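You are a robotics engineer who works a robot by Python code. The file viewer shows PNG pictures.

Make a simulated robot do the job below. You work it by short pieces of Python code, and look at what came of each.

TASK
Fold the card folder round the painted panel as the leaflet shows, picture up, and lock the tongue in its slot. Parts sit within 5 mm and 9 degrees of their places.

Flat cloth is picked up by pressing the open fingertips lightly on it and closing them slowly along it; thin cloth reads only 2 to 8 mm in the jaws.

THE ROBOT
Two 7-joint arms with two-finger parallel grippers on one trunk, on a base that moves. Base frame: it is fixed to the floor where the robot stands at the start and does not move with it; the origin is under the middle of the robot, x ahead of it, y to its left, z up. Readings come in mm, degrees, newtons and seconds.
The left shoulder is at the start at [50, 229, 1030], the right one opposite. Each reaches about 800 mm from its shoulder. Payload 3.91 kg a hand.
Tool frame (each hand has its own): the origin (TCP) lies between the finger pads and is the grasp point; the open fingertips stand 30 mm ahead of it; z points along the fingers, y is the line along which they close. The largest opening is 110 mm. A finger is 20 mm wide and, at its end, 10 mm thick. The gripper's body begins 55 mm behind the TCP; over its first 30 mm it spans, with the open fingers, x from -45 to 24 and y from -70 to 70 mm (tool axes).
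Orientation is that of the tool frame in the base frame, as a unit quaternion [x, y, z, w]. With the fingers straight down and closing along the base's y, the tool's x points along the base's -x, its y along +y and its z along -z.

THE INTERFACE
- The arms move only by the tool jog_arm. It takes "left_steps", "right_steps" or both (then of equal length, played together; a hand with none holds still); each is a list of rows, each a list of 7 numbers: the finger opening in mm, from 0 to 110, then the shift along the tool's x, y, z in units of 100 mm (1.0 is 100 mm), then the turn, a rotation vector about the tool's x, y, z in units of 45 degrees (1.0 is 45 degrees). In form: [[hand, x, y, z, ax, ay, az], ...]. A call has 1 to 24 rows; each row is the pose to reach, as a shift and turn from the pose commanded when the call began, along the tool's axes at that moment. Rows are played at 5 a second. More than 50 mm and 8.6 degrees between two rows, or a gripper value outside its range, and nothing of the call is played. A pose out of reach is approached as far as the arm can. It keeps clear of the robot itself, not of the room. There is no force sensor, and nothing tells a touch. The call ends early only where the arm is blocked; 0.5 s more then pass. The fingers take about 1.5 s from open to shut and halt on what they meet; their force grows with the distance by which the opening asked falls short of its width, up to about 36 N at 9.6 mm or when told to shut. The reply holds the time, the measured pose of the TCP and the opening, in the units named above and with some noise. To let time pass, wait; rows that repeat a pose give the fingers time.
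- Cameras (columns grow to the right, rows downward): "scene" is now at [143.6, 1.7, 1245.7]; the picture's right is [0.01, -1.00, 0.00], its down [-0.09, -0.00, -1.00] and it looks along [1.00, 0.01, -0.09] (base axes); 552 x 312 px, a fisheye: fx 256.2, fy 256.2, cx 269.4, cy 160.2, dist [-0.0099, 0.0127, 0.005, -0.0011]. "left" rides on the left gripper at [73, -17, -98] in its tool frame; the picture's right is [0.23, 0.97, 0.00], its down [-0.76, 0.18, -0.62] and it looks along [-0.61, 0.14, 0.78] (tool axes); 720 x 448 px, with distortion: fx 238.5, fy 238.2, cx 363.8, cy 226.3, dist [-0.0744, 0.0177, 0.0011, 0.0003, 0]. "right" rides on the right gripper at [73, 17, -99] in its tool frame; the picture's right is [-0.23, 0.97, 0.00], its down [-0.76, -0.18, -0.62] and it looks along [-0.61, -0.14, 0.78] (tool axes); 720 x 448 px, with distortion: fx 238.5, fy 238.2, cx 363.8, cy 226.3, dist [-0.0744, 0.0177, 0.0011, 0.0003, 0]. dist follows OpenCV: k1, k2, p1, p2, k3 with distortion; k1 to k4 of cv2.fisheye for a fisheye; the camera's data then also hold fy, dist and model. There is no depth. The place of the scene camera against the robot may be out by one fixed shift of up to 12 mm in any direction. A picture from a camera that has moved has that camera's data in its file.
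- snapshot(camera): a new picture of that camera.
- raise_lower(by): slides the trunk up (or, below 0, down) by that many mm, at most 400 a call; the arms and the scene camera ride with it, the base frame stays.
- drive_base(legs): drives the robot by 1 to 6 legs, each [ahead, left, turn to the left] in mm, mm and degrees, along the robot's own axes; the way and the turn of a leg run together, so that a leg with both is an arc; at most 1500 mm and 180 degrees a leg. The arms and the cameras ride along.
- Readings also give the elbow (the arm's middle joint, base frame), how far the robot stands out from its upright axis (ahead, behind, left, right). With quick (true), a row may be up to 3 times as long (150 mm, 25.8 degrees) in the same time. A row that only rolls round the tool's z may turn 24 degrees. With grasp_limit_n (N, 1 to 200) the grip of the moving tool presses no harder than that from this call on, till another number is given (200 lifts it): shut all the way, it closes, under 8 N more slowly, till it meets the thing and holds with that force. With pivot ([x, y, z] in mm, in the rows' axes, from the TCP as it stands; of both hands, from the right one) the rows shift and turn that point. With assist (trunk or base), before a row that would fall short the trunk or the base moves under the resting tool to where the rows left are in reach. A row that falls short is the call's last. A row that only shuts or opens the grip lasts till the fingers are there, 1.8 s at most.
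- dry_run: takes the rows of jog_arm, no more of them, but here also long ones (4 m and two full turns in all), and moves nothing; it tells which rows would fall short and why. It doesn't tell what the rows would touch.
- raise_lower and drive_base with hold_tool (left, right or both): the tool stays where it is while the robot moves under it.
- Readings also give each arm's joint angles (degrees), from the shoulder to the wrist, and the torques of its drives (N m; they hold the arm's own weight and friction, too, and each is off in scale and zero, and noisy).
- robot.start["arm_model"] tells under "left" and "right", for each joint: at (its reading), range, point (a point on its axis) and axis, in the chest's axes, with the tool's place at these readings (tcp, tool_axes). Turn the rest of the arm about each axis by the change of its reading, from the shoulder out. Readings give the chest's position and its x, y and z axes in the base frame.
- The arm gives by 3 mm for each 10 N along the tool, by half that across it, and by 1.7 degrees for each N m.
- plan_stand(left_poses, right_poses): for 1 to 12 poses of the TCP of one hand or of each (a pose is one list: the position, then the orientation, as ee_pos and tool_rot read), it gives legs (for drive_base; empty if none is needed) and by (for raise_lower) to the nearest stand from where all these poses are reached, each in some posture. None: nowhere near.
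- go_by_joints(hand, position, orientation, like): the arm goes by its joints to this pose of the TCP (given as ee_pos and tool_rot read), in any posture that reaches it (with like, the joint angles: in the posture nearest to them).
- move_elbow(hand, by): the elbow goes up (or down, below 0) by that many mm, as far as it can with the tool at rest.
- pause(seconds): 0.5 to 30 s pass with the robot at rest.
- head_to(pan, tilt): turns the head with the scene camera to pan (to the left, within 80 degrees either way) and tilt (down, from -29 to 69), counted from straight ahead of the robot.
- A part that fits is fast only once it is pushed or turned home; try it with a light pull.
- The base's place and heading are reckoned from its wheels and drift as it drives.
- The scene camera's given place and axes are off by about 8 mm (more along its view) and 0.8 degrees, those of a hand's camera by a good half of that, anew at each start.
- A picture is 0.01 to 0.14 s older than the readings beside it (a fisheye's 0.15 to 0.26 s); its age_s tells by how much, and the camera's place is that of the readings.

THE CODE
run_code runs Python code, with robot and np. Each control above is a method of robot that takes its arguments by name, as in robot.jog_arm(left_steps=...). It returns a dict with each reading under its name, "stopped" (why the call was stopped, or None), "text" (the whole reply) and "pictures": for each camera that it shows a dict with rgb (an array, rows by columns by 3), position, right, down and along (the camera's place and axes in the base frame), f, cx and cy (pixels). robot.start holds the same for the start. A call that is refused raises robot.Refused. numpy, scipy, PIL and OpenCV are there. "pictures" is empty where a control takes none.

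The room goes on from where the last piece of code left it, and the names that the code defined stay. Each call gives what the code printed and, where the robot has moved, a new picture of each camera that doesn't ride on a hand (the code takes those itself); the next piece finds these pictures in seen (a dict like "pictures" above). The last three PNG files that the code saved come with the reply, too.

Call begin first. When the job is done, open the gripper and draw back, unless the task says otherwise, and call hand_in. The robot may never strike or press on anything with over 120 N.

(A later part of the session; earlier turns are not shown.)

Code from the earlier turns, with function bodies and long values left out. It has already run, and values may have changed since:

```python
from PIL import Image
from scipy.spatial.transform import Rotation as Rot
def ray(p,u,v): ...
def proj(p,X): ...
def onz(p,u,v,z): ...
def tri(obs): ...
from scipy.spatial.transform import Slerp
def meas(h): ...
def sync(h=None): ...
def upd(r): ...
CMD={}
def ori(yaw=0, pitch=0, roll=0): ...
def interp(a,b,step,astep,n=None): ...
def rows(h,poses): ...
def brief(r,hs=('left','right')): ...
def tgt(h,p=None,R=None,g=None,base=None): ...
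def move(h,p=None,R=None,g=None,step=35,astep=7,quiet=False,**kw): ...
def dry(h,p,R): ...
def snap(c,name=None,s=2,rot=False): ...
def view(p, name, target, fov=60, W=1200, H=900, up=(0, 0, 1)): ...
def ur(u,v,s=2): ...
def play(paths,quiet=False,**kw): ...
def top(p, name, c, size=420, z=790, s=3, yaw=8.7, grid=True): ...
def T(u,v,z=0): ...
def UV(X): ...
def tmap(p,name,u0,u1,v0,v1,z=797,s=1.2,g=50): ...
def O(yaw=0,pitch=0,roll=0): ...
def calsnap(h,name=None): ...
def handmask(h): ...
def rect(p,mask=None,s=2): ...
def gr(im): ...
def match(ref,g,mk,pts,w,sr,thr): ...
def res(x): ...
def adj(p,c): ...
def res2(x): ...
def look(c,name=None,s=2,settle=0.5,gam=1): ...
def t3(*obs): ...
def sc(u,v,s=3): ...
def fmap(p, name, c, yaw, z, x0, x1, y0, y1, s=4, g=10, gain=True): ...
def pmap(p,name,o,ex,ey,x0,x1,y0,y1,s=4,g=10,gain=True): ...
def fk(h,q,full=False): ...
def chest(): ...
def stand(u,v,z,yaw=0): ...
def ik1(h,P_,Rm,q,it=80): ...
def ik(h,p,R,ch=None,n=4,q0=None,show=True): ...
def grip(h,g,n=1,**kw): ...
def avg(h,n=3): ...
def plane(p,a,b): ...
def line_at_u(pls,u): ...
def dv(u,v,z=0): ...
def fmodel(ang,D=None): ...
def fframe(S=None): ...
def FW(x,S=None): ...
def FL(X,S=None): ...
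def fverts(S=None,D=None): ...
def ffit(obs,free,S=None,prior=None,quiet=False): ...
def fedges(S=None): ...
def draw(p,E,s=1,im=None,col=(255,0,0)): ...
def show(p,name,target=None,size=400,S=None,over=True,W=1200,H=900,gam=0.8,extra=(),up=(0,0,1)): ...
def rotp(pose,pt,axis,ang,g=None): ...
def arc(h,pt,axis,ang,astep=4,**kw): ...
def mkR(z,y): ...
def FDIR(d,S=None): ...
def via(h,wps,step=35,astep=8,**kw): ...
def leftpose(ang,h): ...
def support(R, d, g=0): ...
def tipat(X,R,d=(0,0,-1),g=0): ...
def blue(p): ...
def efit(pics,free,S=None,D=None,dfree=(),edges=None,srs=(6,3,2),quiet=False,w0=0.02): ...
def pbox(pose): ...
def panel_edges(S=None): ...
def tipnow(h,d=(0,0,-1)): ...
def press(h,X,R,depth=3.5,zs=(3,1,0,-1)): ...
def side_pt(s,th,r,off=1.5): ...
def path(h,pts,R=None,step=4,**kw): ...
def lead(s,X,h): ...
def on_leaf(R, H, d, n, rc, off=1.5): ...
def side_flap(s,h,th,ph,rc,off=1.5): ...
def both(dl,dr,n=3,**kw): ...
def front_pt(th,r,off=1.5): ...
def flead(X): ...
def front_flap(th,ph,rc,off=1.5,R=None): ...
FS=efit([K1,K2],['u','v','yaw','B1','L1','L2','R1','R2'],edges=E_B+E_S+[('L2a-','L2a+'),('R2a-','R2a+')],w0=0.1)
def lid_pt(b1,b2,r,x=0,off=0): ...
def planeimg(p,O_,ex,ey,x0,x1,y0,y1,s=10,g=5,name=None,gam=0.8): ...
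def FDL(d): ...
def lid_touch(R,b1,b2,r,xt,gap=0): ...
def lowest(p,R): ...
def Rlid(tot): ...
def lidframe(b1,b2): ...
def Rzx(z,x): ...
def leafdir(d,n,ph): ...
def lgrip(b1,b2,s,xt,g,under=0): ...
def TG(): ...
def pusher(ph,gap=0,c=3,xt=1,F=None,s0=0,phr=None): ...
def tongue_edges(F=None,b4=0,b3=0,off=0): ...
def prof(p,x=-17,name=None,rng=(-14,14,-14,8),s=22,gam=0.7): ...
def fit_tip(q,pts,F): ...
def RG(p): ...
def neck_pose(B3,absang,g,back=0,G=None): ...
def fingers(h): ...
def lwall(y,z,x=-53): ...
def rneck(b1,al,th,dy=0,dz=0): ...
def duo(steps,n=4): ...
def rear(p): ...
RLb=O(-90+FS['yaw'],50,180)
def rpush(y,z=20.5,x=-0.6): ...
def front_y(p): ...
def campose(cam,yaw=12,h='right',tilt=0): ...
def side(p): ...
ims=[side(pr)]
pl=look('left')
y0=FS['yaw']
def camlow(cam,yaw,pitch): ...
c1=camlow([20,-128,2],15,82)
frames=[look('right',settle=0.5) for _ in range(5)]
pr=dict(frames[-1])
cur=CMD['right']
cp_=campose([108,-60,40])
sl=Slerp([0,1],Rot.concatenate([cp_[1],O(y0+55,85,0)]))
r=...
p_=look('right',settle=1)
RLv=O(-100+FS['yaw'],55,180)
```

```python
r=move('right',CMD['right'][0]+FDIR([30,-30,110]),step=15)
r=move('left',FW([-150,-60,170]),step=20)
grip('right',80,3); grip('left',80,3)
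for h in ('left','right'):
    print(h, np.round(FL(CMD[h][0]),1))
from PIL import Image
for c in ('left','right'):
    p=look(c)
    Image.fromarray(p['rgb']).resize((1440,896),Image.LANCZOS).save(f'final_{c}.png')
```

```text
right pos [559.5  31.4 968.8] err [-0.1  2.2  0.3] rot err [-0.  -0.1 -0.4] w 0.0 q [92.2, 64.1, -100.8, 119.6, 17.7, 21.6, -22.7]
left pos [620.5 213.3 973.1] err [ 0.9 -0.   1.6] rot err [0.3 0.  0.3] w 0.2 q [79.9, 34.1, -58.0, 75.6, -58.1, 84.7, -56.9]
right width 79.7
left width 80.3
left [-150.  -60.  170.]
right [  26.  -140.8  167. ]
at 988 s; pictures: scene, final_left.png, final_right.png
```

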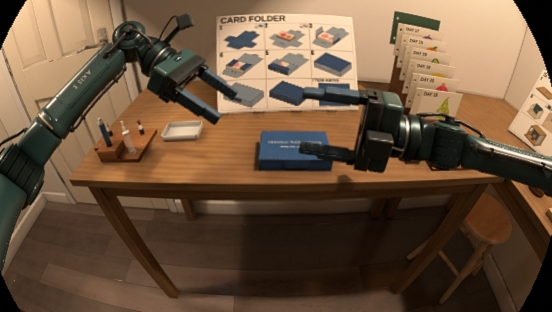

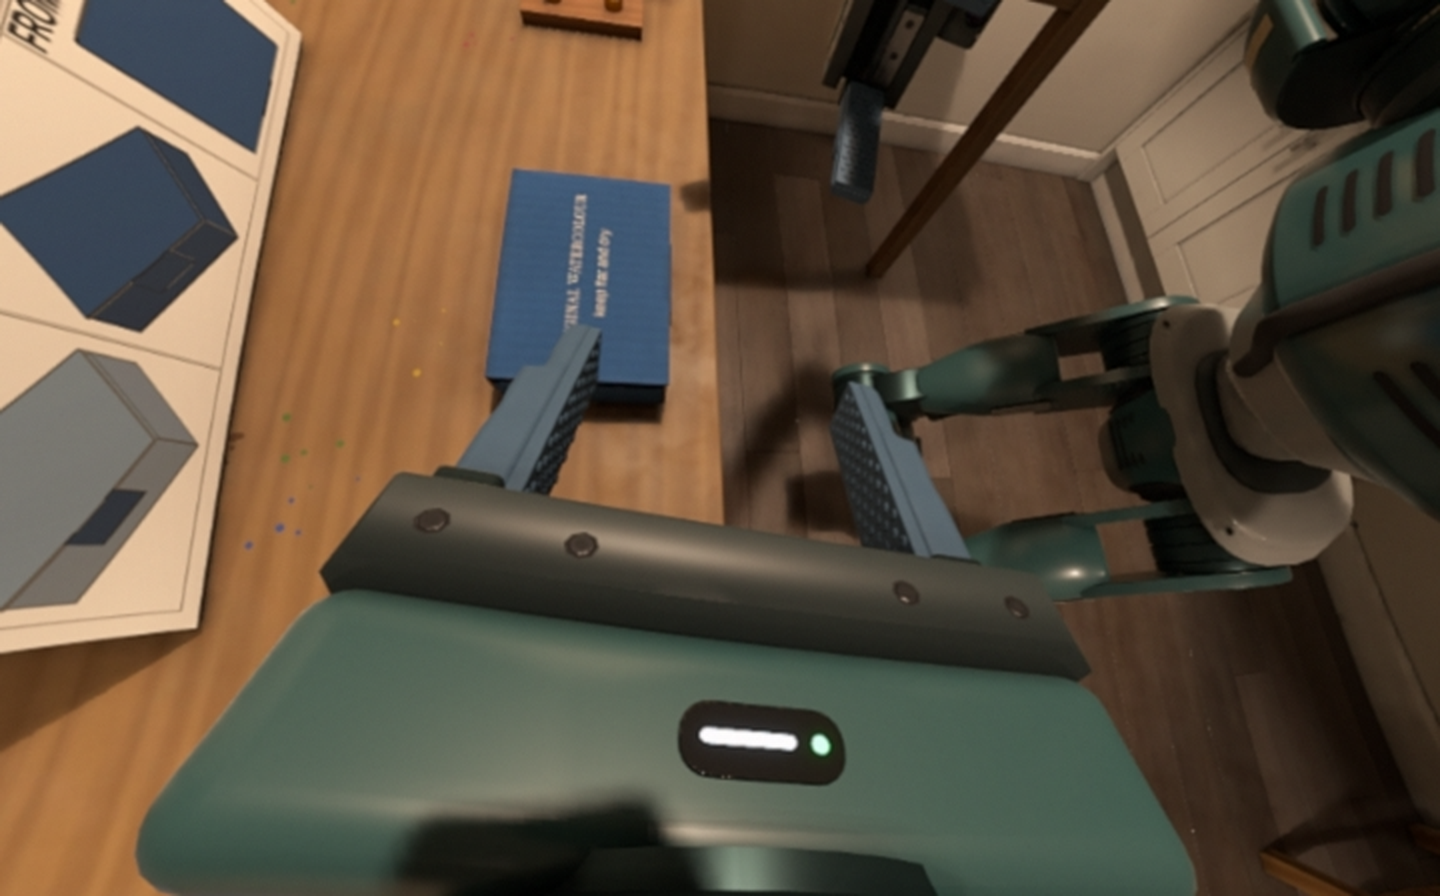

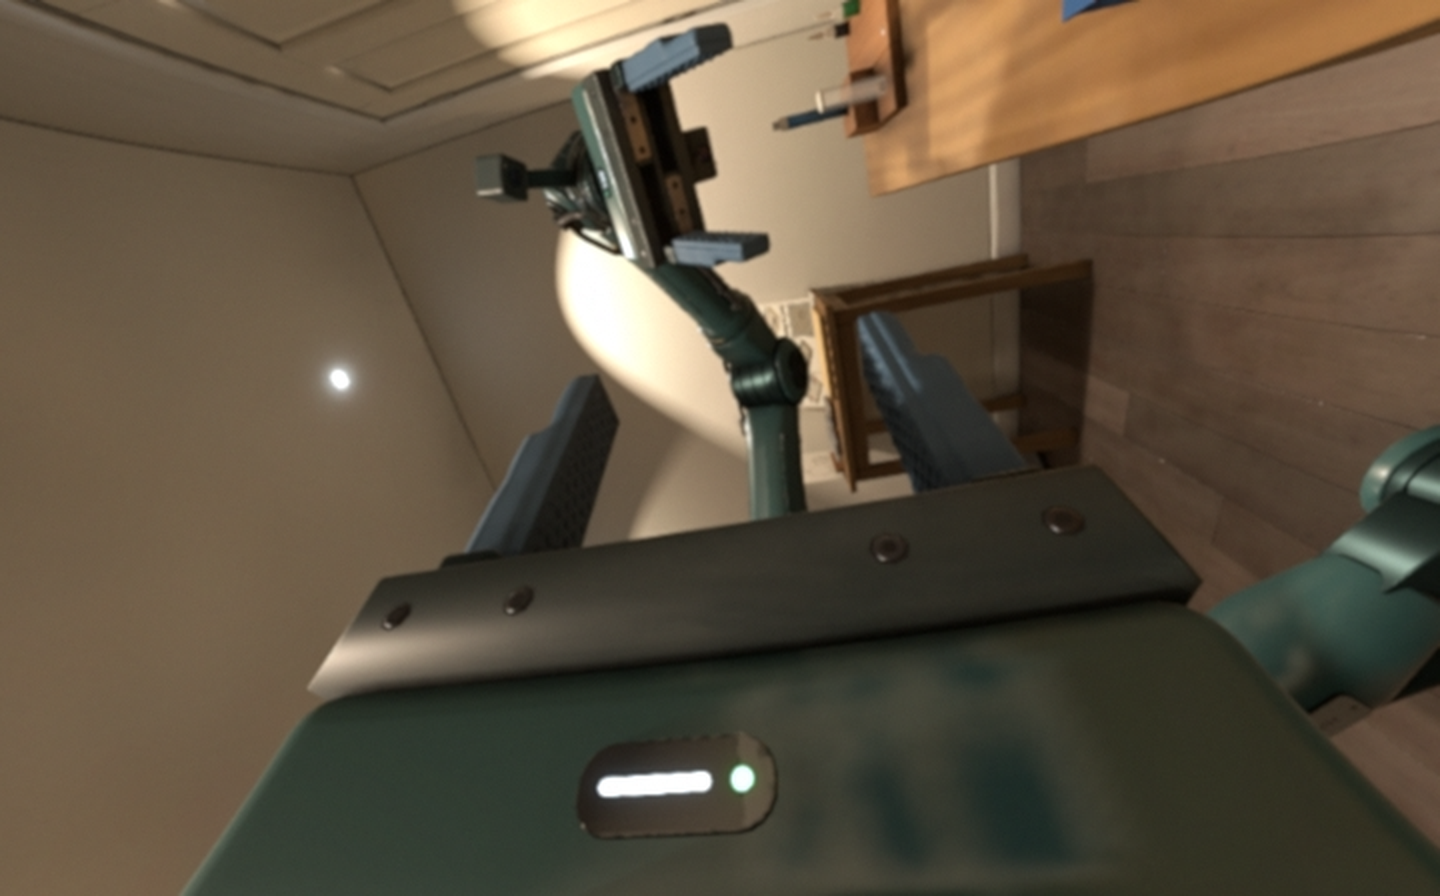

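```python
r=move('right',CMD['right'][0]+FDIR([90,-10,30]),step=20)
r=move('left',CMD['left'][0]+FDIR([-20,-60,10]),step=20)
robot.pause(seconds=15)
from PIL import Image
p=look('scene')
im=p['rgb']
Image.fromarray(im[105:195,225:365]).resize((1260,810),Image.LANCZOS).save('final_scene_zoom.png')
p=look('left')
Image.fromarray(p['rgb']).resize((1440,896),Image.LANCZOS).save('final_left.png')
```

```text
right pos [559.5 -60.5 997.7] err [-0.5  0.8 -0.8] rot err [ 0.1 -0.1 -0.3] w 79.7 q [106.7, 78.3, -110.1, 118.1, 7.8, 36.9, -8.1]
left pos [559.6 224.4 981.3] err [ 1.9 -1.9 -0.2] rot err [0.3 0.2 0.2] w 80.3 q [76.9, 44.3, -55.0, 92.5, -55.4, 82.0, -50.1]
at 1007 s; pictures: scene, final_scene_zoom.png, final_left.png
```

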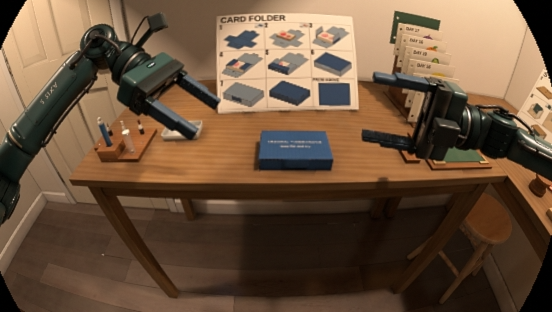

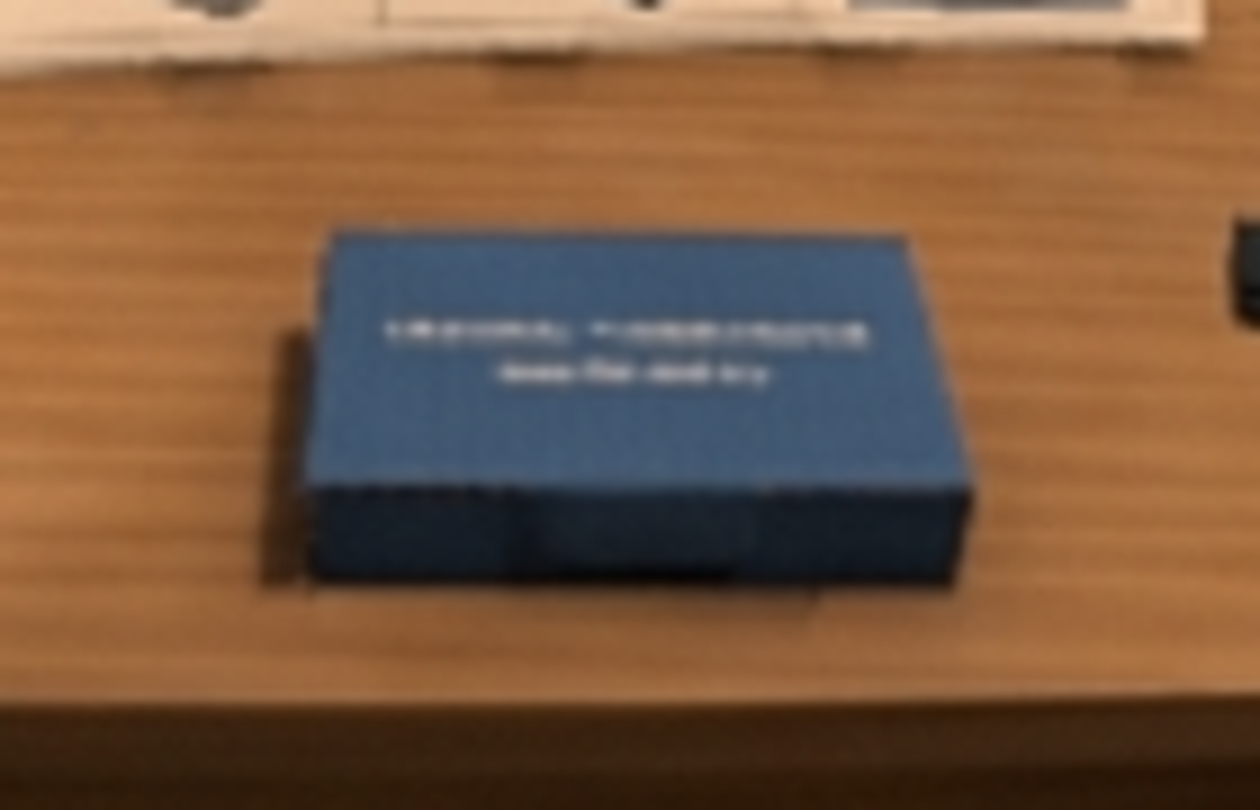

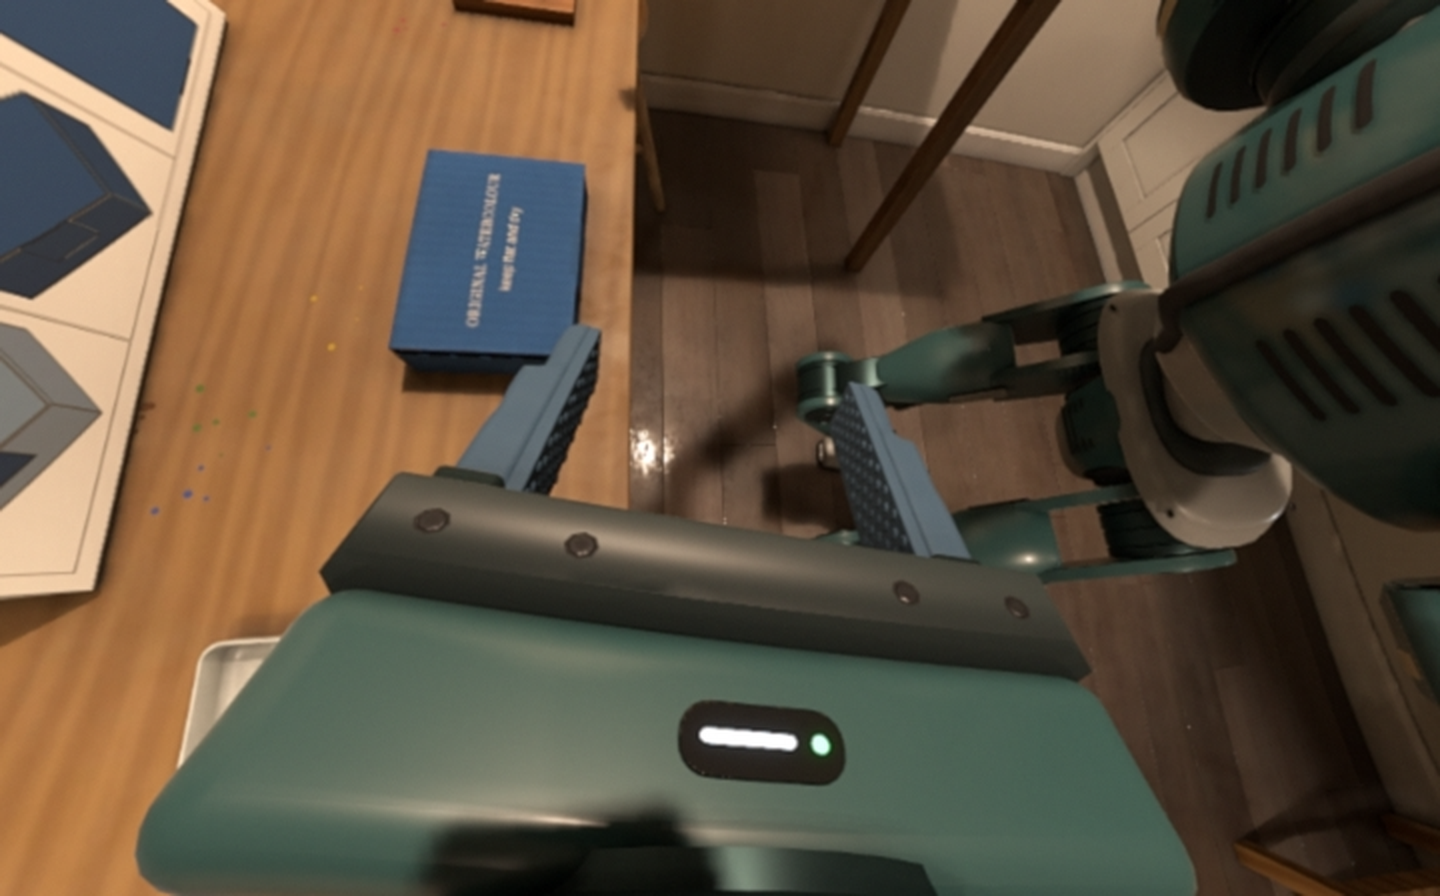

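Request:
hand_in()

```text
Handed in.
```

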